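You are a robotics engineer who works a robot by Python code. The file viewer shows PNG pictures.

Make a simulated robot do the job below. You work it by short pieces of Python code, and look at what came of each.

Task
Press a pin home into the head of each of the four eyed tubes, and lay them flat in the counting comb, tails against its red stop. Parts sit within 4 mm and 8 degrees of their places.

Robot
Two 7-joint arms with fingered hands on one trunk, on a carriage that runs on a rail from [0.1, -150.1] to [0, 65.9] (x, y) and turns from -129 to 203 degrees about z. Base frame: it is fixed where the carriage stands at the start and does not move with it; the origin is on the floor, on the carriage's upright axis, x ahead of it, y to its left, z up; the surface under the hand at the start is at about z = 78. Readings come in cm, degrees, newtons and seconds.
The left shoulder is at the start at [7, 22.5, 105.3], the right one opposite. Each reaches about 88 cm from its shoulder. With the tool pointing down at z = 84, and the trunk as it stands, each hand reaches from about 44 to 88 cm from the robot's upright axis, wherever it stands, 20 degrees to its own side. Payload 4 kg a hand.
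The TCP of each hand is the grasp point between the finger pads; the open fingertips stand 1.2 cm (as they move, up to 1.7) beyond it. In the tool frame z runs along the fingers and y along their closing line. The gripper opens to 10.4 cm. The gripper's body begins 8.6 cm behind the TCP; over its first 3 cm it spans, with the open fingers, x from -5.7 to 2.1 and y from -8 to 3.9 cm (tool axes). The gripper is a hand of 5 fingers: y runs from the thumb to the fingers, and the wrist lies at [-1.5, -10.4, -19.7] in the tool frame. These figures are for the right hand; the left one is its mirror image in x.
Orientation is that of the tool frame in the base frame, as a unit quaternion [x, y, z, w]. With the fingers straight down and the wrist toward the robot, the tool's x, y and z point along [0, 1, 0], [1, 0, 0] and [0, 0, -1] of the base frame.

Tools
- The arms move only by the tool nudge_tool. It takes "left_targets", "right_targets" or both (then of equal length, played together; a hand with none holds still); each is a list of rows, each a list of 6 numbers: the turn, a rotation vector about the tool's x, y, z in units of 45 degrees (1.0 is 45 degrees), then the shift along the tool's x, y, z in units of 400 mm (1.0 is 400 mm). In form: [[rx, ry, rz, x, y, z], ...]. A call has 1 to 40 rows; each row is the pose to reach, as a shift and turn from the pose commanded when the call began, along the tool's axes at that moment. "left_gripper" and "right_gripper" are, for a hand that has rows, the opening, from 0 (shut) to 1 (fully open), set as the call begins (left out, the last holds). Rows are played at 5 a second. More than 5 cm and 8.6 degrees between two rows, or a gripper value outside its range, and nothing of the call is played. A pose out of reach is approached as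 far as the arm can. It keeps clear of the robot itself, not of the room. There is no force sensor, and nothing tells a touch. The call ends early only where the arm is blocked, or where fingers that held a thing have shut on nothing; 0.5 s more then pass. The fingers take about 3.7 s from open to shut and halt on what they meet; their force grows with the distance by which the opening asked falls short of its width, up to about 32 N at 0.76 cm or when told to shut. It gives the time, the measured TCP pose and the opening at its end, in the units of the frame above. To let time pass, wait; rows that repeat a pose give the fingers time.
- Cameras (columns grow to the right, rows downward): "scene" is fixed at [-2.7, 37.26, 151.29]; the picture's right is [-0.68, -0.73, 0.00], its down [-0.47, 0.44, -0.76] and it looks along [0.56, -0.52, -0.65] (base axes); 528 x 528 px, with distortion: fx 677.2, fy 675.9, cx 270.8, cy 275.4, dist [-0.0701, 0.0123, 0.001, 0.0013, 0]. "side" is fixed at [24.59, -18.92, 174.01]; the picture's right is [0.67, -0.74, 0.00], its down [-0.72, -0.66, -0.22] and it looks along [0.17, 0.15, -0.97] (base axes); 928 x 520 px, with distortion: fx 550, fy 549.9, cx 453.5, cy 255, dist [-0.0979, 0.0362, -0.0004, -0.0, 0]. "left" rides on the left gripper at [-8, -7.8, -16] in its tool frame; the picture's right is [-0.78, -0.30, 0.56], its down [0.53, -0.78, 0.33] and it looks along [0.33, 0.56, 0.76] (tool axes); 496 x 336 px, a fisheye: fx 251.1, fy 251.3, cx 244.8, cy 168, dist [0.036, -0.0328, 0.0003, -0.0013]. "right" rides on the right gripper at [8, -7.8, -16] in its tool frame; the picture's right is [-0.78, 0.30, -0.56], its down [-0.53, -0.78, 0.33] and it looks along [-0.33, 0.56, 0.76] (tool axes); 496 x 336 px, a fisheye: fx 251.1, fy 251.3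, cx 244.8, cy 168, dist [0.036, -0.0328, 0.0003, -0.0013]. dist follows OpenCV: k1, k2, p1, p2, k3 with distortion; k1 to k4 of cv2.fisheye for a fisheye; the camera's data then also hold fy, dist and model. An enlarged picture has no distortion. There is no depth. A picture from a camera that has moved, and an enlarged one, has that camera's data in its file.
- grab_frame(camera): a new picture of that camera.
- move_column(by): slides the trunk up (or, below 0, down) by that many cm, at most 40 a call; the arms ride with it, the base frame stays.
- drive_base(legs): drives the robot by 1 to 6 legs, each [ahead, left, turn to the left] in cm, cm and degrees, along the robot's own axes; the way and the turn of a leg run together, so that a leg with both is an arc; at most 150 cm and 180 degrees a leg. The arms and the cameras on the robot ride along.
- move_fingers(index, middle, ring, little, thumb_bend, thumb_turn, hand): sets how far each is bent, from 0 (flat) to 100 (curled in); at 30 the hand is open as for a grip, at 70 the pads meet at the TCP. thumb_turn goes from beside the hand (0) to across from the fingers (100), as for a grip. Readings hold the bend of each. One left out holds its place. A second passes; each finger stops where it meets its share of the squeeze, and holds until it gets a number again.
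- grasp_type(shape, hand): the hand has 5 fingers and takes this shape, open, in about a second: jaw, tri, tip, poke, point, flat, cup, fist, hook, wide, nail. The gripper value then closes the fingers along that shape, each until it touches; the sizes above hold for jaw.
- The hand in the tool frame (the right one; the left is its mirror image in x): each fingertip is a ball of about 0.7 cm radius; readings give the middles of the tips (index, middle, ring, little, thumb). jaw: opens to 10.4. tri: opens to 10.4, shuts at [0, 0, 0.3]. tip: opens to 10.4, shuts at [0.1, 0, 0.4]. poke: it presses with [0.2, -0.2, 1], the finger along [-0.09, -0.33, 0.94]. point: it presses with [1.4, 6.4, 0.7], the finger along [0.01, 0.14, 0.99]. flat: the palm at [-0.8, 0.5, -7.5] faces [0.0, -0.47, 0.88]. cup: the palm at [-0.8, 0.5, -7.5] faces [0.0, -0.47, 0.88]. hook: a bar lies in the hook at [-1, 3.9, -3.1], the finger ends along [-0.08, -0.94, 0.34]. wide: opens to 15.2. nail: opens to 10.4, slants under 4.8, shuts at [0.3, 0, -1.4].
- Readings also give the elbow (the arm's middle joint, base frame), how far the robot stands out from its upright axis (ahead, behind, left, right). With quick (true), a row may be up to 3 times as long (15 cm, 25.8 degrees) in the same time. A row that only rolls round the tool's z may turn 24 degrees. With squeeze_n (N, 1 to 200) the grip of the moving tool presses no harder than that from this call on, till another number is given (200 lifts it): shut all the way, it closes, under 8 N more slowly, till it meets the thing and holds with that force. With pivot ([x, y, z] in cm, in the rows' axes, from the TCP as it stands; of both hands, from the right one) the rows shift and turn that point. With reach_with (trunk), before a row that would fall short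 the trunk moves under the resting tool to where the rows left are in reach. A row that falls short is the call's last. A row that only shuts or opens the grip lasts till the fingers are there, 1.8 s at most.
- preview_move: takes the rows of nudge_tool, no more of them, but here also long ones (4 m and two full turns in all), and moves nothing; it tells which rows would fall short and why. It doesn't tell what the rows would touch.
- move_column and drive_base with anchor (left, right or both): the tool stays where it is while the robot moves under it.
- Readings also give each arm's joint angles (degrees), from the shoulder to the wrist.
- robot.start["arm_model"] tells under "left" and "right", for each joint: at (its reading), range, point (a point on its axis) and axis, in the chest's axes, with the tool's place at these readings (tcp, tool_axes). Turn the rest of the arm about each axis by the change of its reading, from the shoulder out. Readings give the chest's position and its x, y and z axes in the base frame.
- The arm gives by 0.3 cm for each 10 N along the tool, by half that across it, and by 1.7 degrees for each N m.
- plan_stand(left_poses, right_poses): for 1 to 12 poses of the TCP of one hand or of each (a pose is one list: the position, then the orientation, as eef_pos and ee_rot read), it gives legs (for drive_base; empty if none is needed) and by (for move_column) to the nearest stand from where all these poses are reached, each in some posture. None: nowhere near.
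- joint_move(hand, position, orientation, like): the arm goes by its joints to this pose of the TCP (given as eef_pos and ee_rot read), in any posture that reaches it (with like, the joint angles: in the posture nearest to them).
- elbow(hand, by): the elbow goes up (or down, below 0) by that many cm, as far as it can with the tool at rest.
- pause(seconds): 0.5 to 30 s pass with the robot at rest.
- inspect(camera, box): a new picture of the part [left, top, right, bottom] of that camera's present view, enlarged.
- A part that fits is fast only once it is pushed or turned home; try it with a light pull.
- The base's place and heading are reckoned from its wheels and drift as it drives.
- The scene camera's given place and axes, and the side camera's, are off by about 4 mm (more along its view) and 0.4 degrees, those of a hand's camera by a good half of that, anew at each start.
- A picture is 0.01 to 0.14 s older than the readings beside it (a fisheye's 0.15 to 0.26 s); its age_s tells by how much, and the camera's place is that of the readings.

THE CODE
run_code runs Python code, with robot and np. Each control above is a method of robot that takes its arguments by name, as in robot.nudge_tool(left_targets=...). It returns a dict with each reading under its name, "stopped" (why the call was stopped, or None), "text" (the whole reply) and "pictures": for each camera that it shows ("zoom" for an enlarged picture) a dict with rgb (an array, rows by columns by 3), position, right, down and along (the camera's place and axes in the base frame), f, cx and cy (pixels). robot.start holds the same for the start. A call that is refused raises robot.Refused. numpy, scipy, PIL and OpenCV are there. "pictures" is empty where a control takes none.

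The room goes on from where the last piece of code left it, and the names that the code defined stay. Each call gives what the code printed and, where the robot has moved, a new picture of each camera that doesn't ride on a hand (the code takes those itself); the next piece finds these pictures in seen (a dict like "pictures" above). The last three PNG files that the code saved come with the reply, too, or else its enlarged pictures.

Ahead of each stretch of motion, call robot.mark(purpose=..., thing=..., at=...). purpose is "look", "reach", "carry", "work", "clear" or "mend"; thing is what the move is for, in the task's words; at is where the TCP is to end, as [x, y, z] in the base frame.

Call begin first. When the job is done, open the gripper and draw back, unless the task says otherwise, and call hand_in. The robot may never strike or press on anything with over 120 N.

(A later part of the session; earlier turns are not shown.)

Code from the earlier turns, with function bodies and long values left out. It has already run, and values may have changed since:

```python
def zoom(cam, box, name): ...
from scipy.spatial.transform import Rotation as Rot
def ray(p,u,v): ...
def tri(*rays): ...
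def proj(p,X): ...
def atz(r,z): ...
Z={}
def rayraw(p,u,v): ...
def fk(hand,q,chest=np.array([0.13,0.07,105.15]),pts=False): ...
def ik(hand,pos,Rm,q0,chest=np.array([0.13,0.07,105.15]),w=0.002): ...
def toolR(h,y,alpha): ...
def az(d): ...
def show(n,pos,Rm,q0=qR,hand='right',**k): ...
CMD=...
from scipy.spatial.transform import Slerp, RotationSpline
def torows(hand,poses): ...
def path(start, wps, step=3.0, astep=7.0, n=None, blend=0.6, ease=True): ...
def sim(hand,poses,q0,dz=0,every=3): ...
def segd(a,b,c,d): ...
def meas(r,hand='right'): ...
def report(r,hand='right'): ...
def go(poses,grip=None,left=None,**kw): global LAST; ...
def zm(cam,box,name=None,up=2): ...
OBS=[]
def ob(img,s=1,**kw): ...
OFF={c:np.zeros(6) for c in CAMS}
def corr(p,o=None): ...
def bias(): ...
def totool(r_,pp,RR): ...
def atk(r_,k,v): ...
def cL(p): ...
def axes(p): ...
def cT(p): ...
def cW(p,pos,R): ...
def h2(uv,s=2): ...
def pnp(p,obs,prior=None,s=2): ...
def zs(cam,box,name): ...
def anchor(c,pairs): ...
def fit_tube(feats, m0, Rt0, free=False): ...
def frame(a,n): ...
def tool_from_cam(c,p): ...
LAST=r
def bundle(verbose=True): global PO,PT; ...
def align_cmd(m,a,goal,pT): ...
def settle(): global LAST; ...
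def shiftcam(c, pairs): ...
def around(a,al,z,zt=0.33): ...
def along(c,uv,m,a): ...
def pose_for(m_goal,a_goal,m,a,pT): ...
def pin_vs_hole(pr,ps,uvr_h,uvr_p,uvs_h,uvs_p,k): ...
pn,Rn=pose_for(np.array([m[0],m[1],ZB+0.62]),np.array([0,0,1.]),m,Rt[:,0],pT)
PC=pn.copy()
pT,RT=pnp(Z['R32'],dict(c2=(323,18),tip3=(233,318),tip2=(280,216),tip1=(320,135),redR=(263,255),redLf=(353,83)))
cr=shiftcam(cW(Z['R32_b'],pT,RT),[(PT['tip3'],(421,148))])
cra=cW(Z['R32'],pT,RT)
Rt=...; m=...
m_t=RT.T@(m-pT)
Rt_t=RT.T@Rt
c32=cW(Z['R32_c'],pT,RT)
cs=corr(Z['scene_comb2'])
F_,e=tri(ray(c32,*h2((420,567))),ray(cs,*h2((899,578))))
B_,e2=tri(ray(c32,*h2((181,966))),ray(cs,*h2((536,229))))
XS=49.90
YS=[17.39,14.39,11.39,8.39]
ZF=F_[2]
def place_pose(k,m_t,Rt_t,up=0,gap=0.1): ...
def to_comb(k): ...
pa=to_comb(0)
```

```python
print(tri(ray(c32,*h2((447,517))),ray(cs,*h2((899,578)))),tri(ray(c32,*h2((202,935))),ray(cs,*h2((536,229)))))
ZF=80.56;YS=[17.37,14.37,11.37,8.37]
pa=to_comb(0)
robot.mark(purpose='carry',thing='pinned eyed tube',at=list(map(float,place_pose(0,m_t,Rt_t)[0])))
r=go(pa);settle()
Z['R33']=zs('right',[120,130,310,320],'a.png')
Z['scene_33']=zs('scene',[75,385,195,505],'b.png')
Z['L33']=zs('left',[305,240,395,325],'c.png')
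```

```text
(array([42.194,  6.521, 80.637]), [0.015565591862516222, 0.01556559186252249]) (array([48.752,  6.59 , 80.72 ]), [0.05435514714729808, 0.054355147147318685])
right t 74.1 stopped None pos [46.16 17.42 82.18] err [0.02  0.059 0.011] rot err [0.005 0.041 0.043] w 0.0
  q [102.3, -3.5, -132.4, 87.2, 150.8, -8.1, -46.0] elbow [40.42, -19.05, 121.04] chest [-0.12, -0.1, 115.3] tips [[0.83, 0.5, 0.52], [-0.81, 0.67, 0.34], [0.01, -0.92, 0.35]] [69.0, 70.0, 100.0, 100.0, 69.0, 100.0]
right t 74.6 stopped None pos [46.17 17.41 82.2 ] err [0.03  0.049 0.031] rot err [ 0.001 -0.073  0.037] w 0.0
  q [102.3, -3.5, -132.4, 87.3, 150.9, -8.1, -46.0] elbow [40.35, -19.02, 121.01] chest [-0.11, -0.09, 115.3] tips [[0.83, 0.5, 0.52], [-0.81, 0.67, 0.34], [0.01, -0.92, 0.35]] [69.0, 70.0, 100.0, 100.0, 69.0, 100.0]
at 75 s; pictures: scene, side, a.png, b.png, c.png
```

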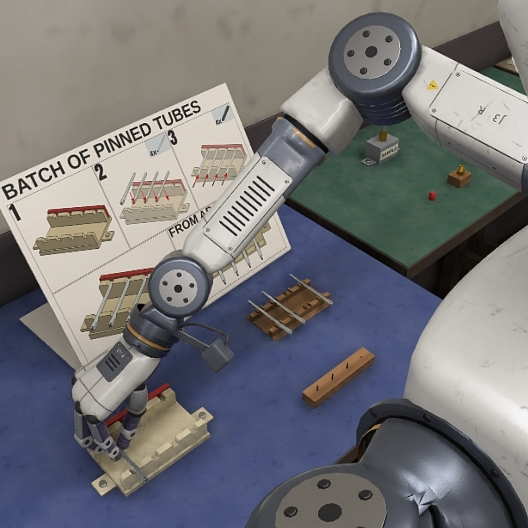

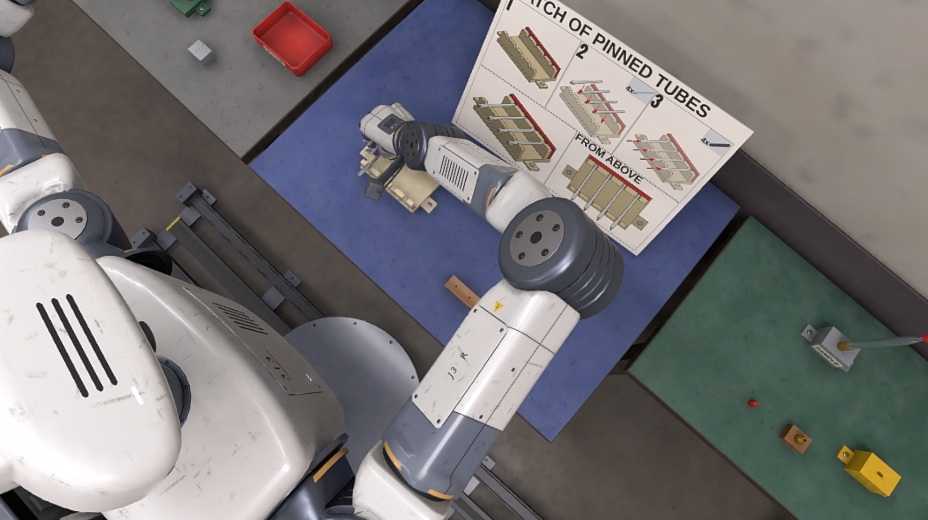

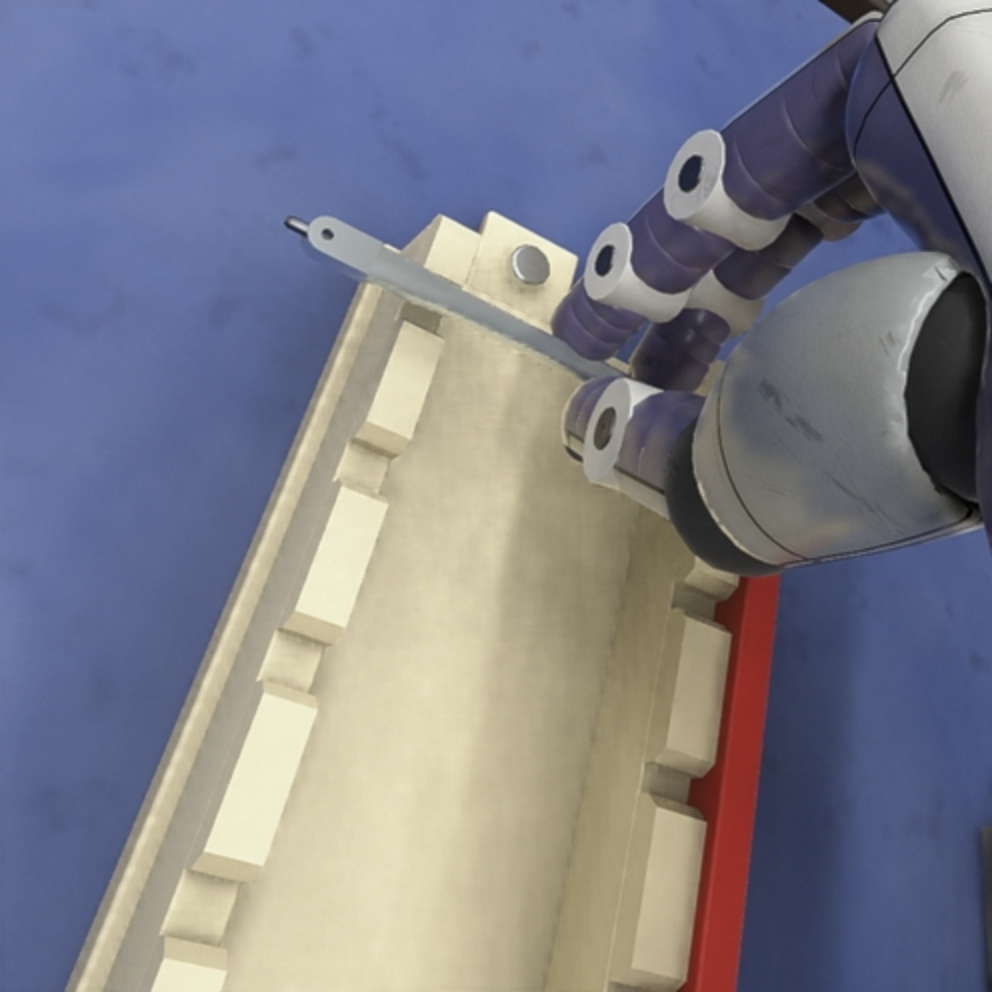

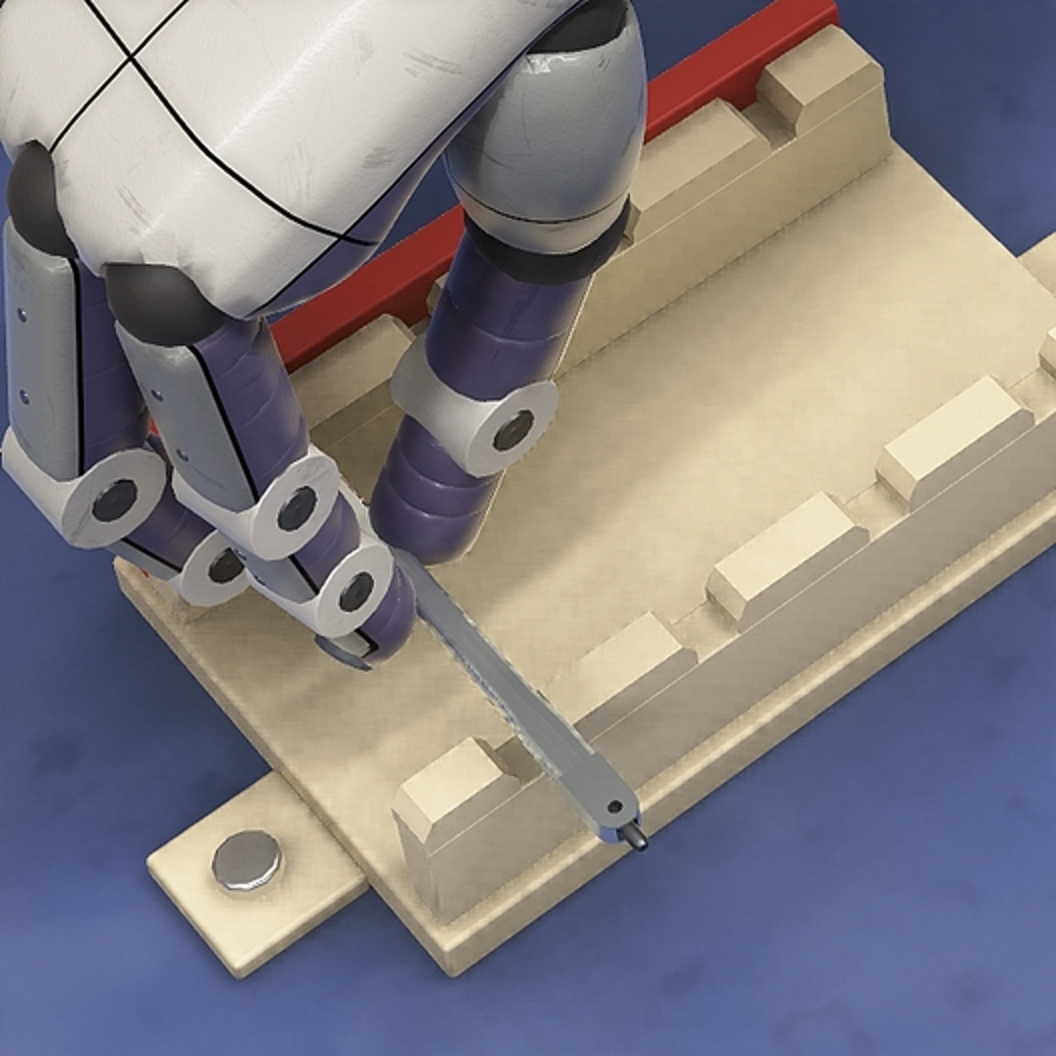

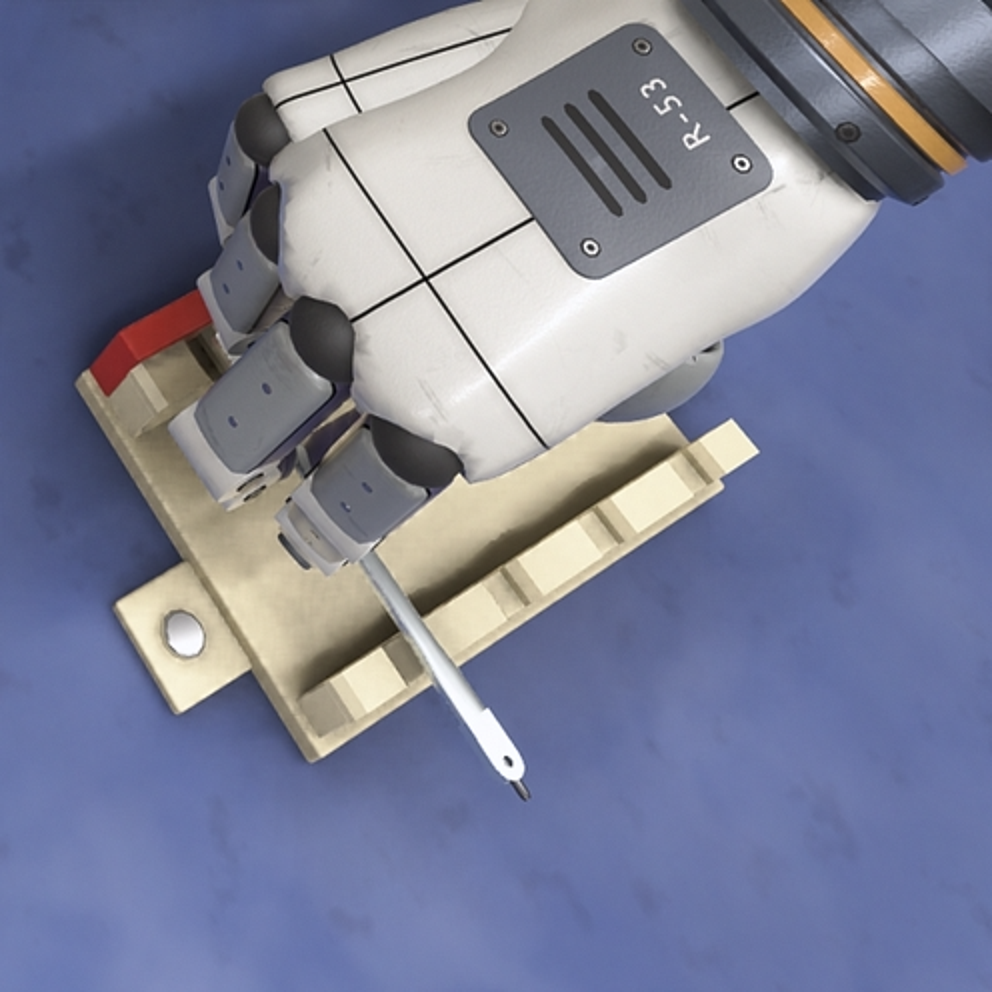

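```python
Z['R33_a']=Z['R33']
ob('R33_a',2,f12a=(343,486),f12b=(388,503),f12c=(295,610),f12d=(345,628),f23a=(266,692),f23b=(316,709),f23c=(207,851),f23d=(263,867),b23a=(659,807),b23b=(706,823),b23c=(632,972),b23d=(686,985),screwL=(531,264),tabL2=(492,211),tabL1=(578,257),f01a=(404,321),f01b=(444,339),f01c=(366,421),f01d=(409,439))
ob('scene_33',2,f12a=(747,600),f12b=(714,567),f12c=(856,525),f12d=(822,491),f23a=(917,481),f23b=(884,447),f23c=(1021,408),f23d=(987,374),f01c=(682,645),f01d=(650,611),screwL=(246,857))
ob('scene_comb2',2,b23a=(209,403),b23b=(158,346),b23c=(364,302),b23d=(311,247),f23a=(580,762),f23b=(536,718),f23c=(721,667),f23d=(677,622),screwR=(847,458),redR=(435,90),redRf=(471,126))
OBS[:]=[o for o in OBS if o[1] not in ('f01a','f01b')]
PTold=dict(PT);bundle(False)
for n in PT:
    if n[0] in 'fbr' or n[:3]=='tip': print(n,PT[n],(PT[n]-PTold[n]) if n in PTold else '')
ZB=np.mean([PT['c%d'%i][2] for i in (1,2,3,4)])
for i in (1,2,3,4): PT['h%d'%i]=np.r_[PT['tip%d'%i][:2],ZB]
LP=corr(Z['L13_a'],OFF['left']+PO['L13'])
cr=corr(Z['R33'],OFF['right']+PO['R33']);pT,RT=tool_from_cam(cr,Z['R33']);print(pT-CMD['right'][0])
cs=corr(Z['scene_33']);cl=cL(Z['L33'])
xf=np.mean([PT[k][0] for k in ('f12a','f12c','f23a','f23c')]);xb=np.mean([PT[k][0] for k in ('b23a','b23c')])
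print('floor',[atk(ray(cr,*h2(uv)),0,xf) for uv in ((350,441),(276,629),(186,868))],atk(ray(cr,*h2((645,761))),0,xb),[atk(ray(cs,*h2(uv)),0,xf) for uv in ((740,633),(912,514))],atk(ray(cs,*h2((797,136))),0,xb))
print('pred',pT+RT@m_t,RT@Rt_t[:,0])
m,Rt=fit_tube([(cr,'eye',-1,(328,234)),(cs,'eye',-1,(615,806)),(cl,'eye',-1,(507,761)),(cr,'ax',-0.39,(287,219)),(cs,'ax',-0.39,(645,847)),(cl,'ax',-0.39,(526,797)),(cr,'line',0,(545,345)),(cs,'line',0,(432,600)),(cl,'line',0,(378,573))],pT+RT@m_t,RT@Rt_t)
```

```text
rms 0.4274580660083316 [(('scene_comb', 'tabR1'), array([-1.8, -0.1]))]
scene [ 0.106 -0.411  0.248 -0.112 -0.112 -0.285]
side [-0.073 -0.117  0.677 -0.002  0.198  0.137]
left [-0.066  0.095  0.009  0.063  0.061  0.009]
right [ 0.324  0.087 -0.43   0.124  0.213  0.074]
L0 [ 0.015  0.039  0.056 -0.014 -0.043  0.023]
L1 [-0.112  0.051 -0.047  0.193  0.095 -0.123]
L13 [-0.021 -0.018 -0.049  0.042  0.081 -0.002]
R0 [-0.015 -0.04  -0.015  0.028  0.047  0.043]
R1 [-0.021 -0.013  0.038  0.14  -0.047  0.01 ]
R13 [-0.05   0.056 -0.058  0.012 -0.028 -0.001]
R33 [ 0.055  0.016 -0.015 -0.052  0.084  0.122]
R9 [ 0.079  0.042  0.046  0.034  0.04  -0.104]
b23a [48.863 10.974 81.25 ] 
b23b [49.85  10.957 81.308] 
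b23c [48.969  8.793 81.087] 
b23d [49.978  8.793 81.143] 
f01c [42.123 14.961 81.321] 
f01d [42.898 14.967 81.316] 
f12a [42.128 13.858 81.32 ] 
f12b [42.903 13.875 81.31 ] 
f12c [42.108 11.969 81.314] 
f12d [42.917 11.969 81.289] 
f23a [42.123 10.863 81.319] 
f23b [42.902 10.858 81.312] 
f23c [42.14   8.968 81.252] 
f23d [42.926  8.955 81.262] 
rb1 [ 48.681 -11.796  78.278] [-0.033  0.009 -0.002]
rb2 [ 55.398 -11.806  78.281] [-0.029  0.013 -0.002]
redL [50.534 19.268 81.593] [-0.062  0.021 -0.012]
redLf [49.834 19.262 81.594] [-0.06   0.023 -0.012]
redR [50.565  6.561 81.59 ] [-0.045  0.021 -0.01 ]
redRf [49.858  6.568 81.588] [-0.05   0.029 -0.013]
tip1 [37.035 -8.571 80.665] [-0.042 -0.001 -0.001]
tip2 [ 37.037 -11.571  80.664] [-0.039 -0.001 -0.   ]
tip3 [ 37.046 -14.568  80.664] [-0.036 -0.002 -0.   ]
tip4 [ 37.051 -17.568  80.661] [-0.033 -0.003  0.   ]
[-0.077  0.01   0.012]
floor [array([42.125, 14.767, 80.75 ]), array([42.125, 11.796, 80.629]), array([42.125,  8.772, 80.704])] [48.916 11.687 80.588] [array([42.125, 14.062, 80.721]), array([42.125, 11.031, 80.657])] [48.916  8.139 80.619]
pred [39.873 17.395 81.76 ] [ 1.    -0.003  0.   ]
res [ 0.4  0.2 -0.4 -0.4 -0.3 -0.1 -0.6  0.5 -0.2 -0.1  0.3  1.2  0.  -0.1  0.1] 
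mouth [39.961 17.33  81.781] axis [ 1.    -0.007  0.025] n [ 0.026  0.018 -1.   ]
at 75 s; pictures: none, as the robot has not moved
```

```python
ZF=80.66;YS=[17.415,14.415,11.415,8.415];XS=49.845;LT=9.57
def lay(k,m,a,pT):
    pn,Rn=pose_for(np.array([XS-LT,YS[k],ZF+0.2]),np.array([1.,0,0]),m,a,pT)
    robot.mark(purpose='carry',thing='pinned eyed tube',at=list(map(float,pn)))
    go([(pn+np.array(d),Rn) for d in ([-0.25,0,0.7],[-0.22,0,0.4],[-0.18,0,0.12],[-0.08,0,0.02],[0.02,0,0])]);settle()
a=np.array([1,-0.005,0.01]);a/=np.linalg.norm(a)
lay(0,np.array([39.94,17.35,81.78]),a,pT)
Z['R34']=zs('right',[120,130,310,320],'a.png')
Z['scene_34']=zs('scene',[75,385,195,505],'b.png')
Z['L34']=zs('left',[305,240,395,325],'c.png')
```

```text
right t 76.0 stopped None pos [46.45 17.37 81.15] err [-0.049 -0.087 -0.037] rot err [0.033 0.135 0.137] w 0.0
  q [98.3, -2.0, -129.3, 84.8, 138.9, -11.3, -38.0] elbow [40.67, -19.41, 118.91] chest [-0.13, -0.1, 115.33] tips [[0.91, 0.62, 0.59], [-0.81, 0.67, 0.34], [0.01, -0.92, 0.35]] [69.0, 70.0, 100.0, 100.0, 69.0, 100.0]
right t 76.5 stopped None pos [46.45 17.37 81.14] err [-0.049 -0.087 -0.047] rot err [0.033 0.135 0.137] w 0.0
  q [98.3, -2.0, -129.3, 84.8, 139.0, -11.2, -38.1] elbow [40.67, -19.41, 118.91] chest [-0.12, -0.09, 115.33] tips [[0.91, 0.62, 0.59], [-0.81, 0.67, 0.34], [0.01, -0.92, 0.35]] [69.0, 70.0, 100.0, 100.0, 69.0, 100.0]
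at 76 s; pictures: scene, side, a.png, b.png, c.png
```

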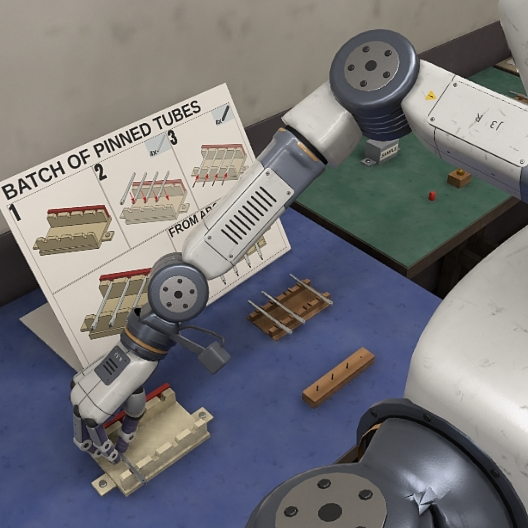

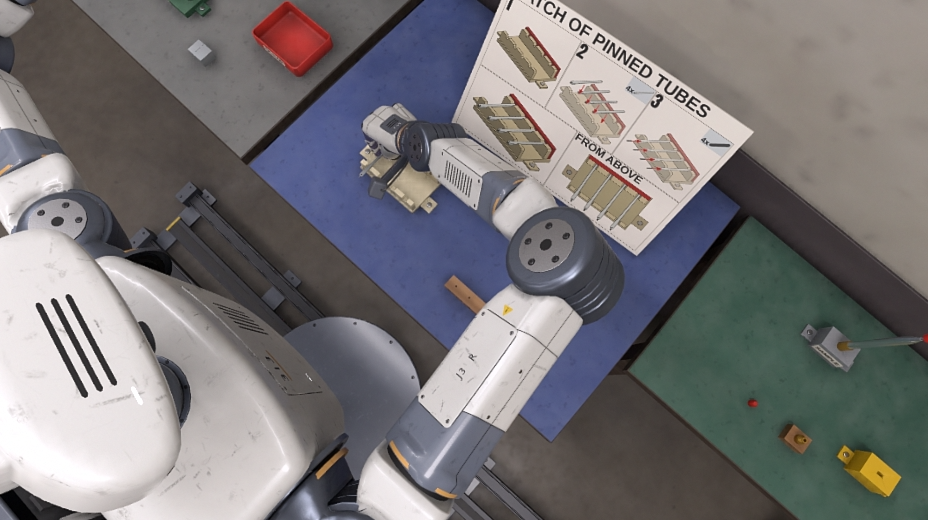

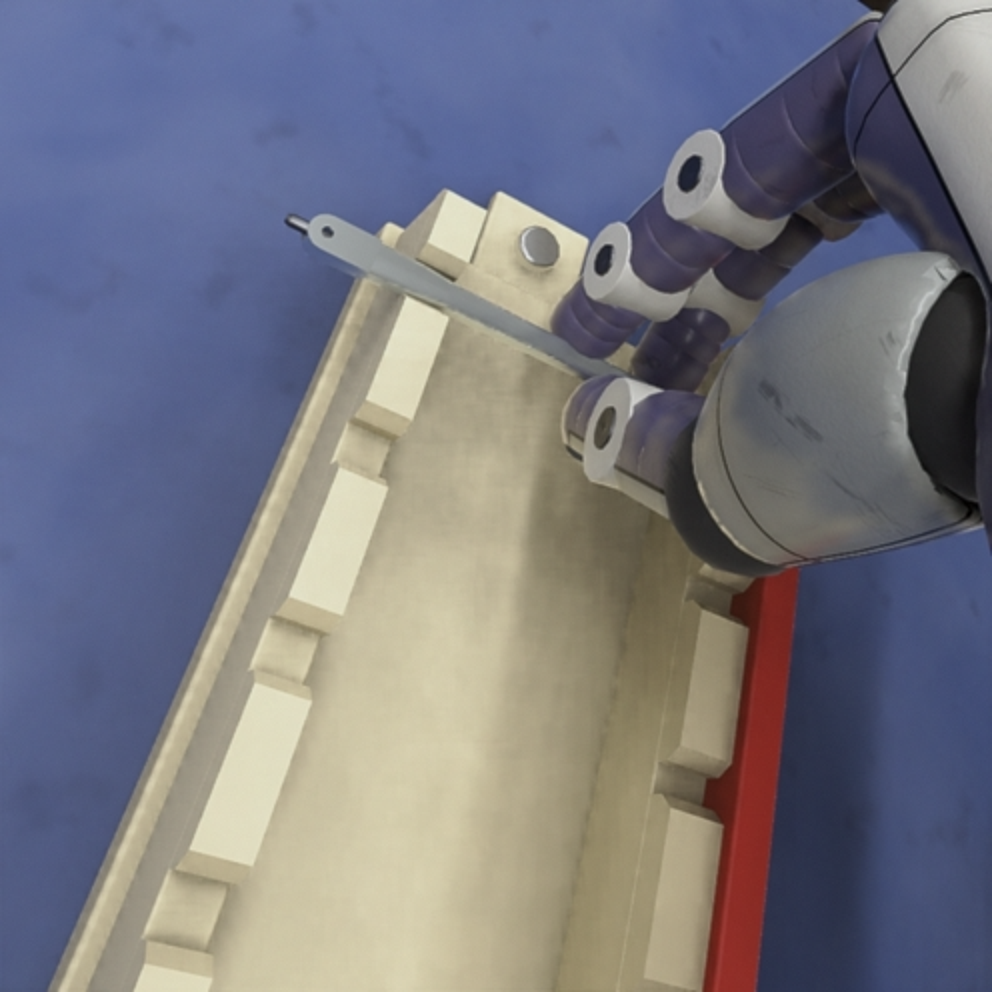

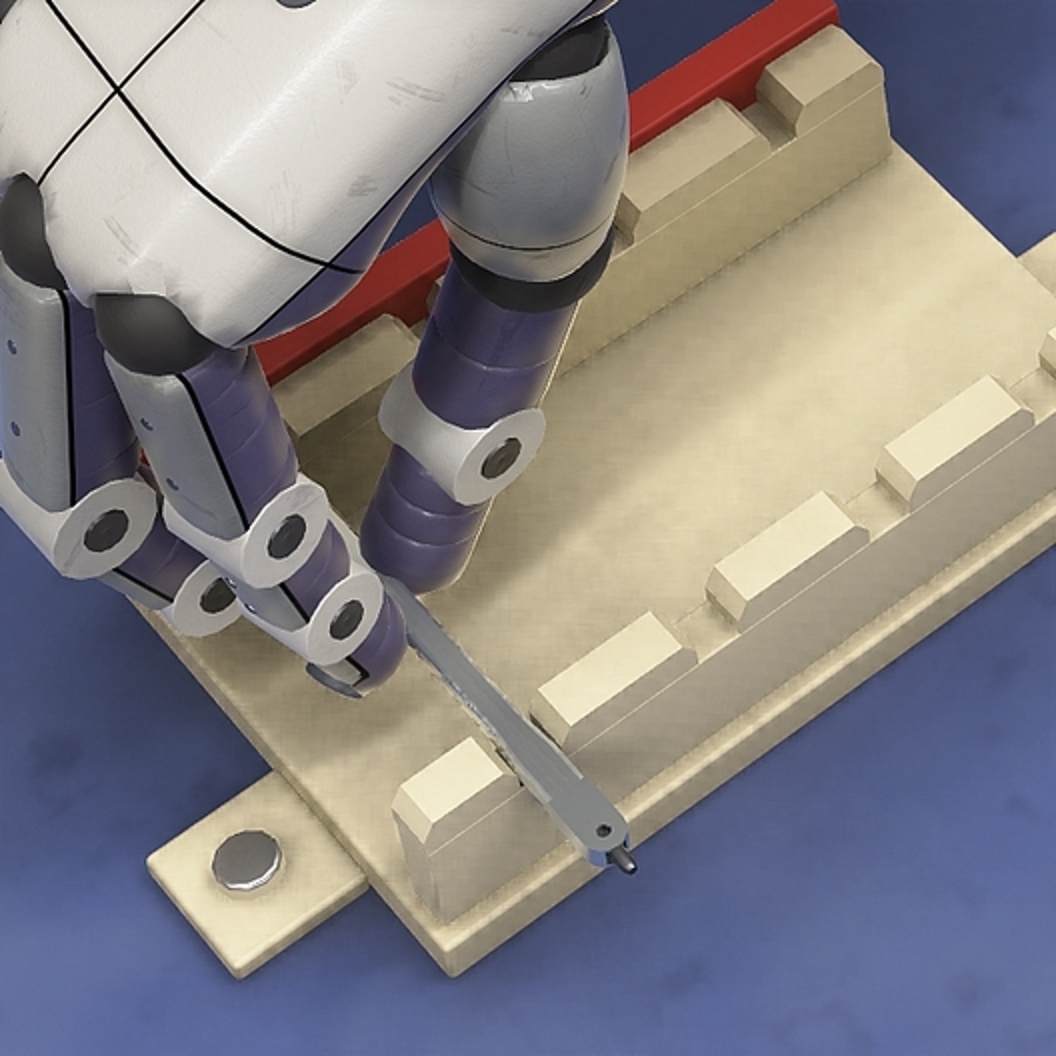

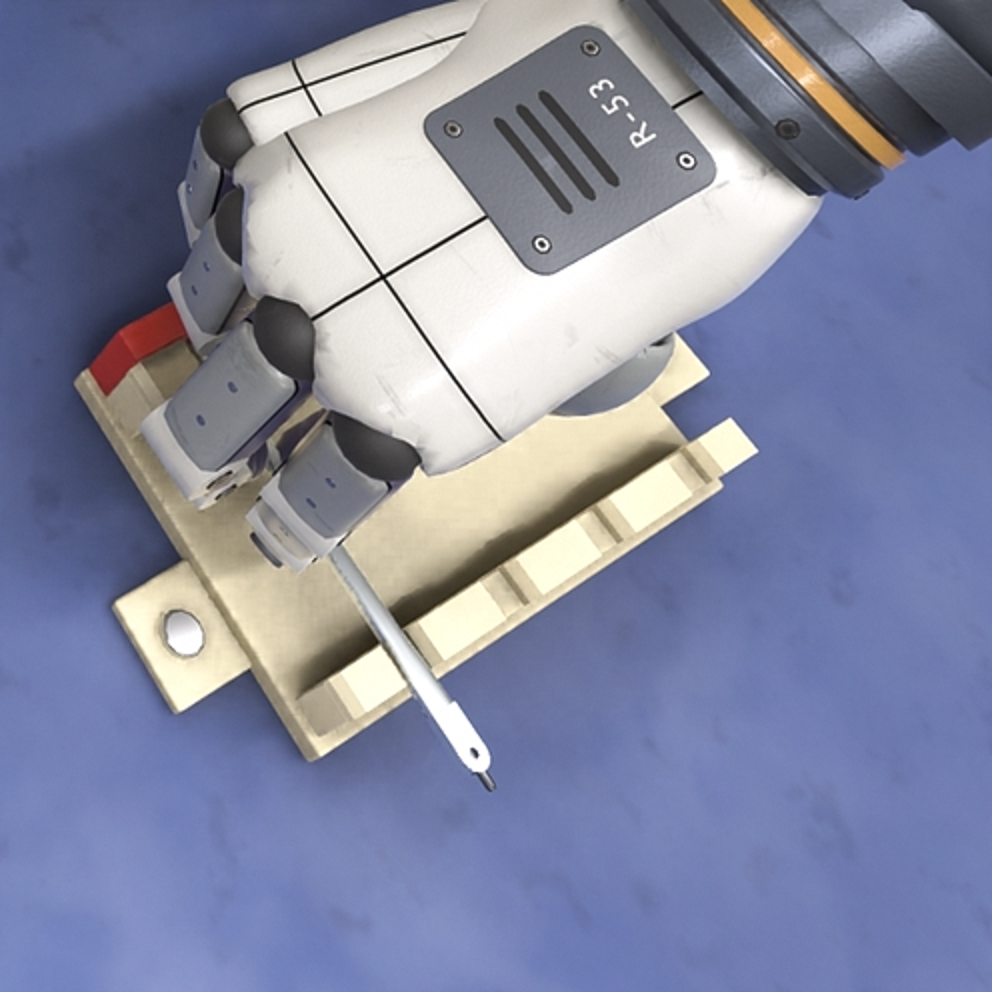

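```python
pT,RT=pnp(Z['R34'],dict(f12a=(341,468),f12b=(388,487),f12c=(289,597),f12d=(342,616),f23a=(257,682),f23b=(311,701),screwL=(540,246),tabL2=(498,191)))
E,e=tri(ray(cW(Z['R34'],pT,RT),*h2((328,232))),ray(corr(Z['scene_34']),*h2((604,831))),ray(cL(Z['L34']),*h2((474,752))));print(E,e,'want',XS-LT+0.3,YS[0],ZF+0.38)
def release(up=3.0):
    p0,R0_=CMD['right'];p0=p0.copy()
    robot.mark(purpose='clear',thing='pinned eyed tube',at=list(map(float,p0+[0,0,up])))
    go([(p0,R0_)]*3+[(p0+[0,0,z],R0_) for z in (0.3,1.0,2.0,up)],grip=0.115)
if abs(E[0]-(XS-LT+0.3))<0.15 and abs(E[2]-ZF-0.38)<0.2:
    release()
    Z['scene_35']=zs('scene',[75,385,195,505],'b.png')
    Z['L35']=zs('left',[305,240,395,325],'c.png')
```

```text
pnp [-0.104  0.008  0.084 -0.043 -0.033  0.001] res 0.36927262579892783
[40.571 17.408 81.104] [0.014755992037529822, 0.019721736061793175, 0.030568510910293095] want 40.574999999999996 17.415 81.03999999999999
right t 79.0 stopped None pos [46.54 17.47 84.28] err [0.041 0.013 0.093] rot err [0.033 0.135 0.137] w 1.11
  q [100.6, 0.1, -126.0, 87.1, 131.2, -14.1, -29.8] elbow [40.65, -20.76, 120.28] chest [-0.12, -0.09, 115.31] tips [[0.76, 1.3, 0.45], [-0.94, 1.23, 0.4], [-0.07, -1.37, 0.2]] [66.0, 65.0, 95.0, 96.0, 66.0, 100.0]
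at 79 s; pictures: scene, side, b.png, c.png
```

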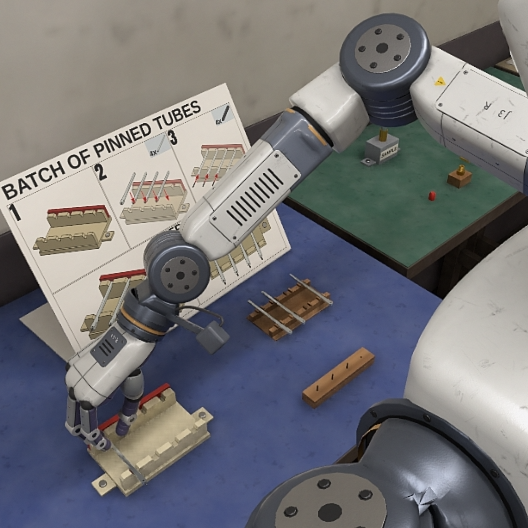

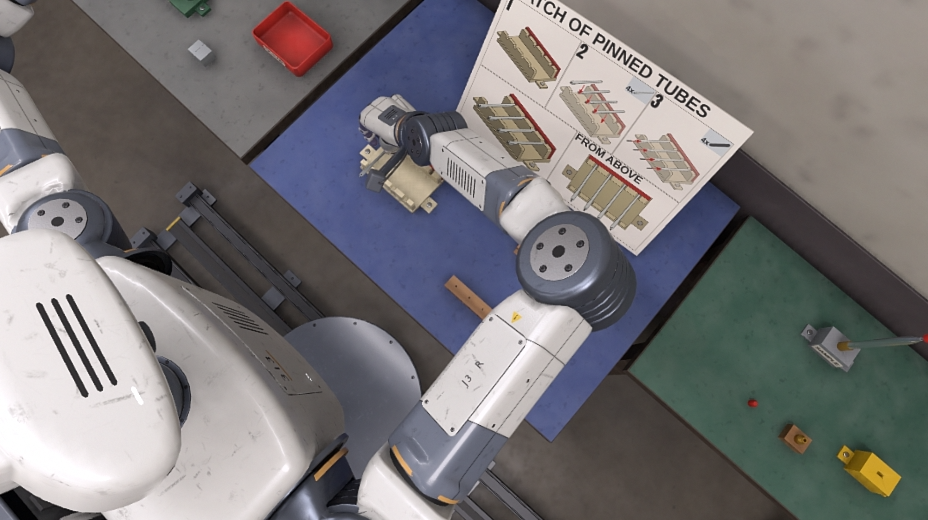

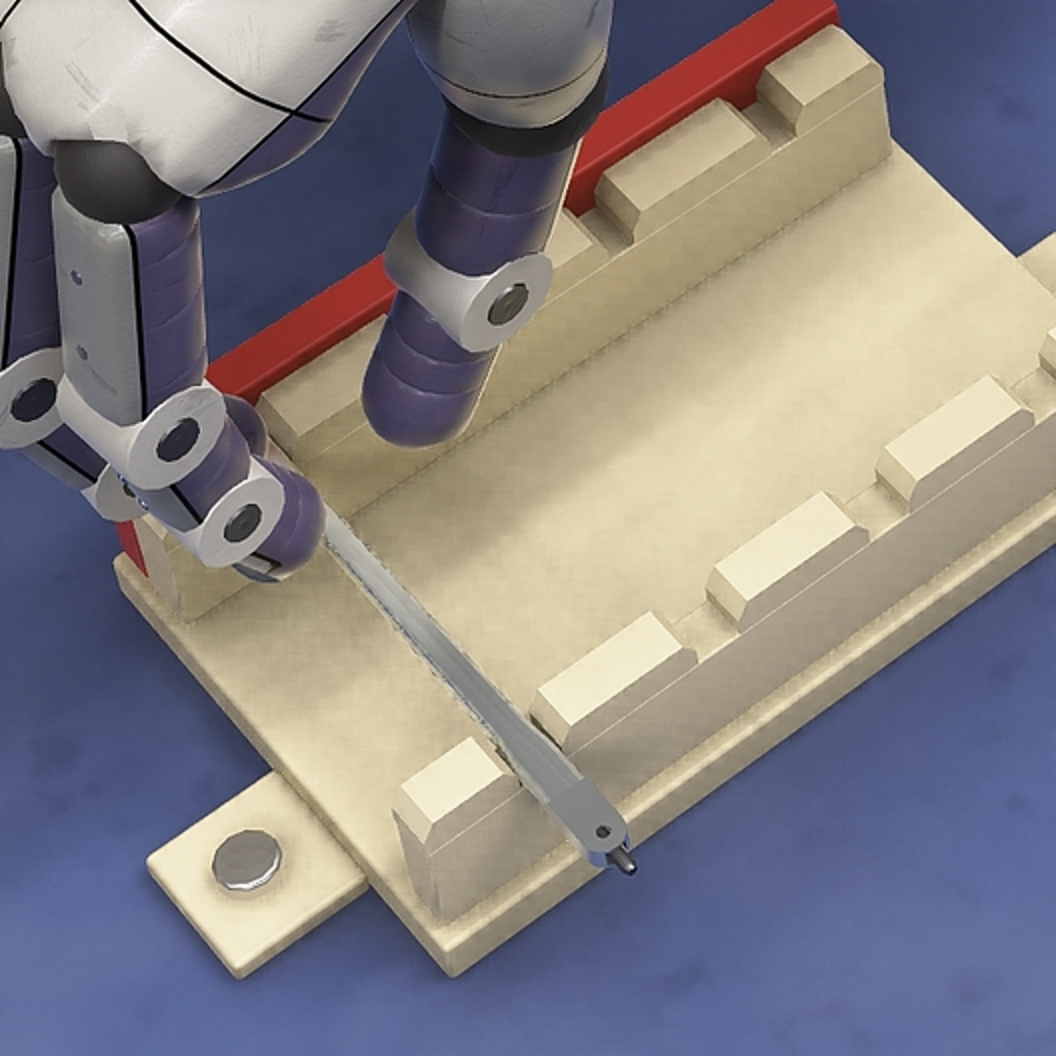

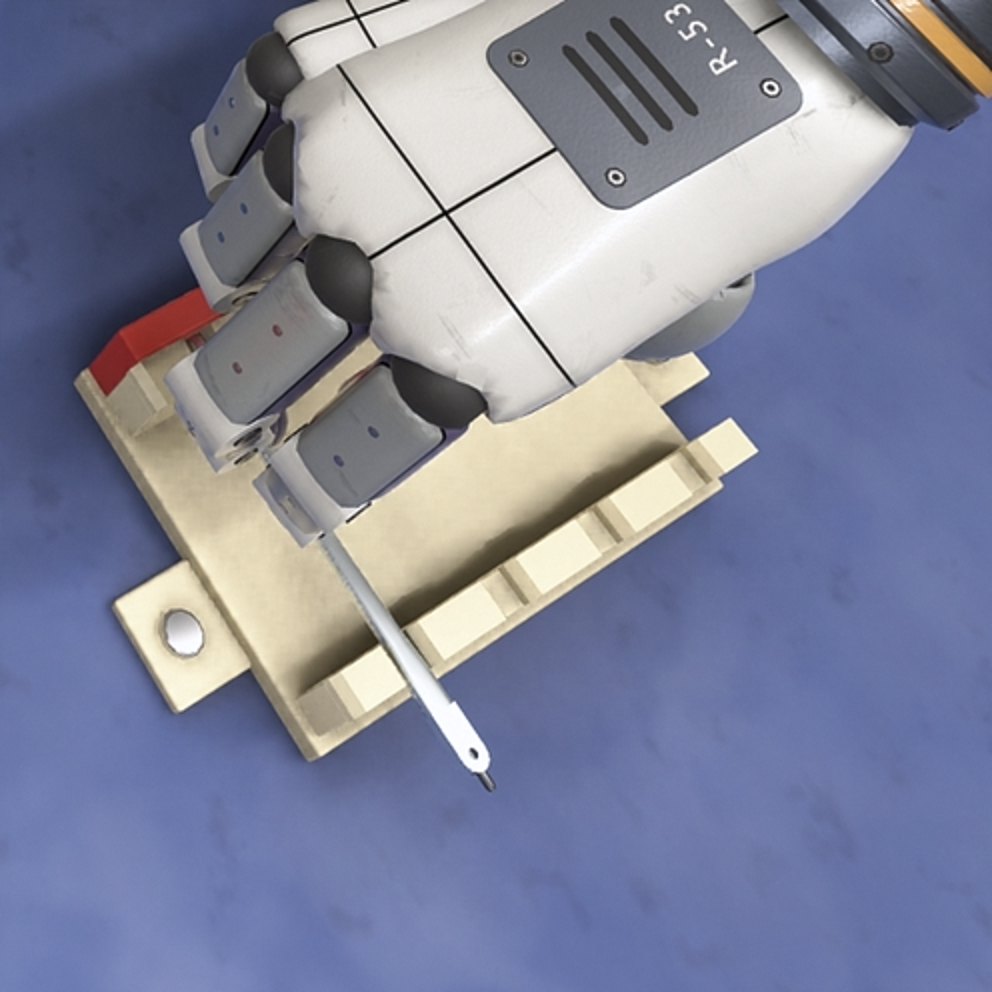

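```python
def rack_tube(i):
    E,T=PT['eye%d'%i],PT['tail%d'%i];a=T-E;a[2]=0;a/=np.linalg.norm(a)
    G=E+a*(52.1-E[0]);G[2]=E[2]-0.19;return G,a
def pick_pose(G,a,up=0):
    R=toolR(-a,[0,np.cos(np.radians(3)),np.sin(np.radians(3))],2)
    return G-R@np.array([0,-0.06,0.30])+[0,0,up],R
def to_rack(G,a):
    p1,R1=pick_pose(G,a,1.5);p0=CMD['right'][0]
    return path(CMD['right'],[(p1+[-0.5,3,3.0],R1),(p1,R1)],step=3.2)
G,a=rack_tube(1);print(G,a);pa=to_rack(G,a)
t=robot.preview_move(right_targets=torows('right',pa))['text'];print(t)
robot.mark(purpose='reach',thing='second eyed tube',at=list(map(float,pick_pose(G,a)[0])))
r=go(pa);settle()
Z['R36']=zs('right',[120,130,320,330],'a.png')
c=cW(Z['R36'],*CMD['right'])
for n in ('eye1','eye2','eye4','tail2','tail4','rb1'): print(n,proj(c,PT[n])*2+.5)
Z['L36']=zs('left',[305,240,395,325],'c.png')
```

```text
[ 52.1   -13.552  79.657] [1. 0. 0.]
every row is in reach
right fingertips at the last pose, as now bent (base frame): [[51.3, -12.2, 81.1], [53.0, -12.2, 81.1], [54.8, -14.5, 86.9], [56.0, -14.7, 87.4], [52.1, -14.9, 81.1]]
right t 81.8 stopped None pos [ 52.07 -13.43  81.5 ] err [-0.04   0.078  0.04 ] rot err [-0.024 -0.162 -0.197] w 1.11
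  q [88.8, 43.8, -114.0, 89.9, 131.4, -43.1, -68.7] elbow [32.77, -44.6, 114.02] chest [-0.02, 0.06, 115.5] tips [[0.76, 1.3, 0.45], [-0.94, 1.23, 0.4], [-0.07, -1.37, 0.2]] [66.0, 65.0, 95.0, 96.0, 66.0, 100.0]
right t 82.3 stopped None pos [ 52.06 -13.43  81.5 ] err [-0.05   0.078  0.04 ] rot err [-0.024 -0.162 -0.197] w 1.11
  q [88.8, 43.7, -114.0, 89.9, 131.3, -43.1, -68.6] elbow [32.77, -44.6, 114.02] chest [-0.01, 0.05, 115.49] tips [[0.76, 1.3, 0.45], [-0.94, 1.23, 0.4], [-0.07, -1.37, 0.2]] [66.0, 65.0, 95.0, 96.0, 66.0, 100.0]
eye1 [363.022 260.782]
eye2 [299.79  403.845]
eye4 [101.071 786.653]
tail2 [702.271 606.115]
tail4 [622.218 966.161]
rb1 [417.055 243.949]
at 82 s; pictures: scene, side, a.png, c.png
```

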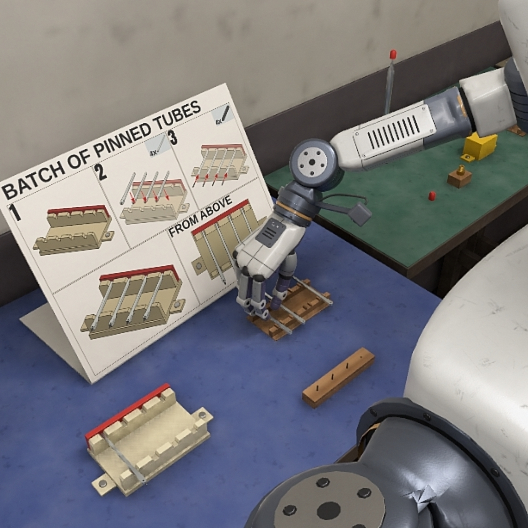

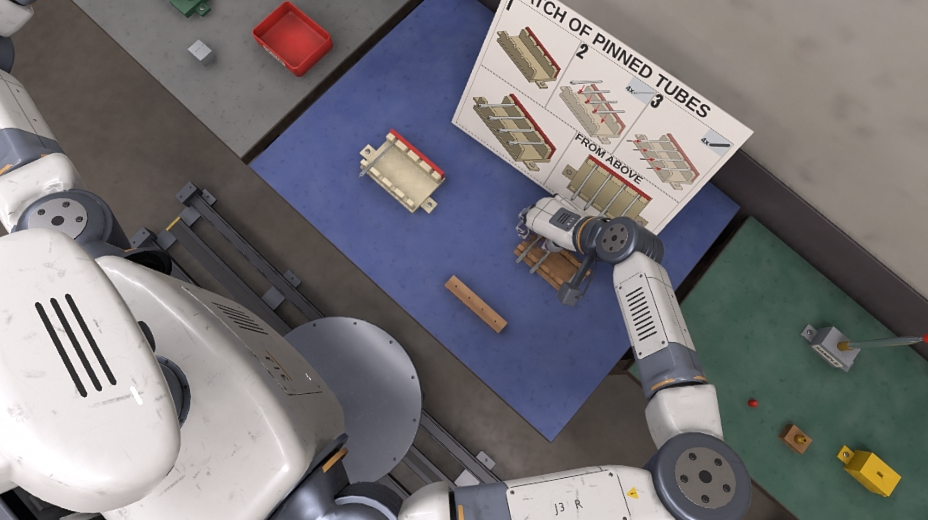

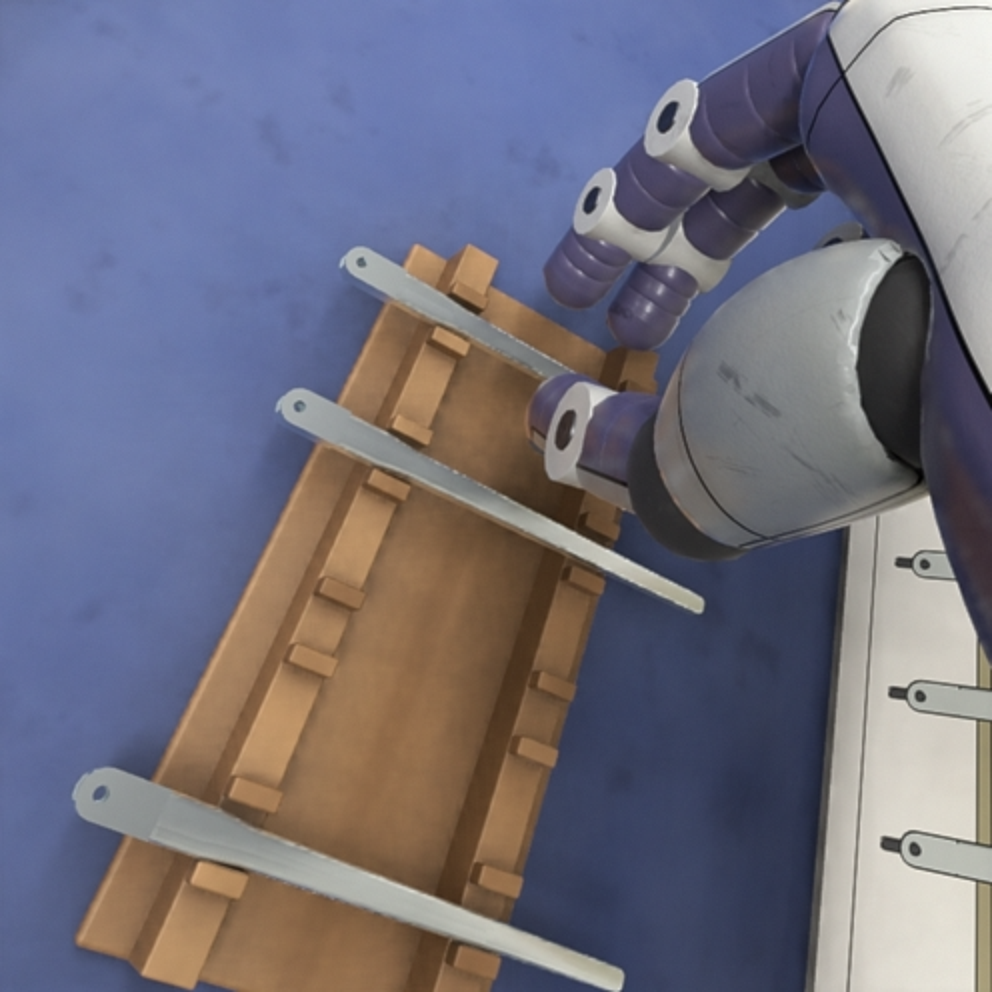

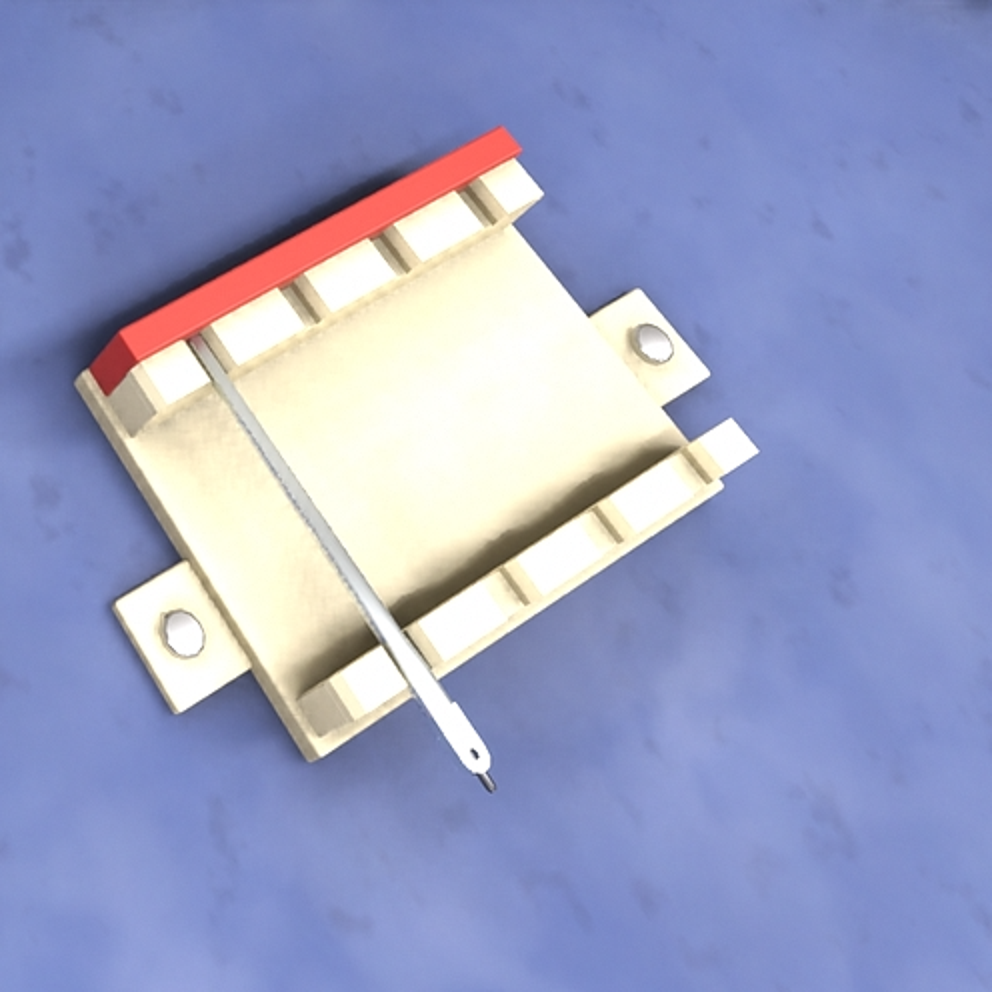

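```python
pT,RT=pnp(Z['R36'],dict(eye1=(361,262),eye2=(300,406),tail2=(703,607),rb1=(414,244)))
c=cW(Z['R36'],pT,RT)
print('tube4 now',atz(ray(c,*h2((100,793))),79.845),atz(ray(c,*h2((622,982))),79.75),'corner',atz(ray(c,*h2((75,941))),78.28))
NEW4=(atz(ray(c,*h2((100,793))),79.845),atz(ray(c,*h2((622,982))),79.75));PT['rb3']=atz(ray(c,*h2((75,941))),78.28)
def pick(G,a,b):
    p1,R1=pick_pose(G,a);p1=p1-b
    go([(p1+[0,0,z],R1) for z in (1.0,0.5,0.15,0)])
    return go([(p1,R1)]*4,grip=0,squeeze_n=7)
r=pick(G,a,(pT-CMD['right'][0])*0.7)
Z['R37']=zs('right',[140,135,290,285],'a.png')
_=zs('scene',[235,270,315,350],'b.png')
```

```text
pnp [ 0.02   0.035 -0.033  0.08  -0.039 -0.212] res 0.7846926813071775
tube4 now [ 47.774 -22.58   79.845] [ 57.052 -22.737  79.75 ] corner [ 48.686 -24.299  78.28 ]
right t 83.6 stopped None pos [ 52.1  -13.55  79.98] err [ 0.004 -0.018 -0.003] rot err [-0.026 -0.274 -0.314] w 1.11
  q [86.7, 43.3, -113.5, 88.7, 131.0, -42.4, -69.7] elbow [33.17, -44.47, 112.98] chest [-0.0, 0.04, 115.49] tips [[0.76, 1.3, 0.45], [-0.94, 1.23, 0.4], [-0.07, -1.37, 0.2]] [66.0, 65.0, 95.0, 96.0, 66.0, 100.0]
right t 85.2 stopped None pos [ 52.1  -13.53  79.98] err [ 0.004  0.002 -0.003] rot err [-0.026 -0.159 -0.311] w 0.02
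  q [86.7, 43.3, -113.5, 88.7, 131.0, -42.4, -69.7] elbow [33.17, -44.47, 112.98] chest [-0.0, 0.05, 115.49] tips [[0.9, 0.76, 0.43], [-0.96, 0.69, 0.39], [-0.01, -0.93, 0.3]] [69.0, 70.0, 100.0, 100.0, 70.0, 100.0]
at 85 s; pictures: scene, side, a.png, b.png
```

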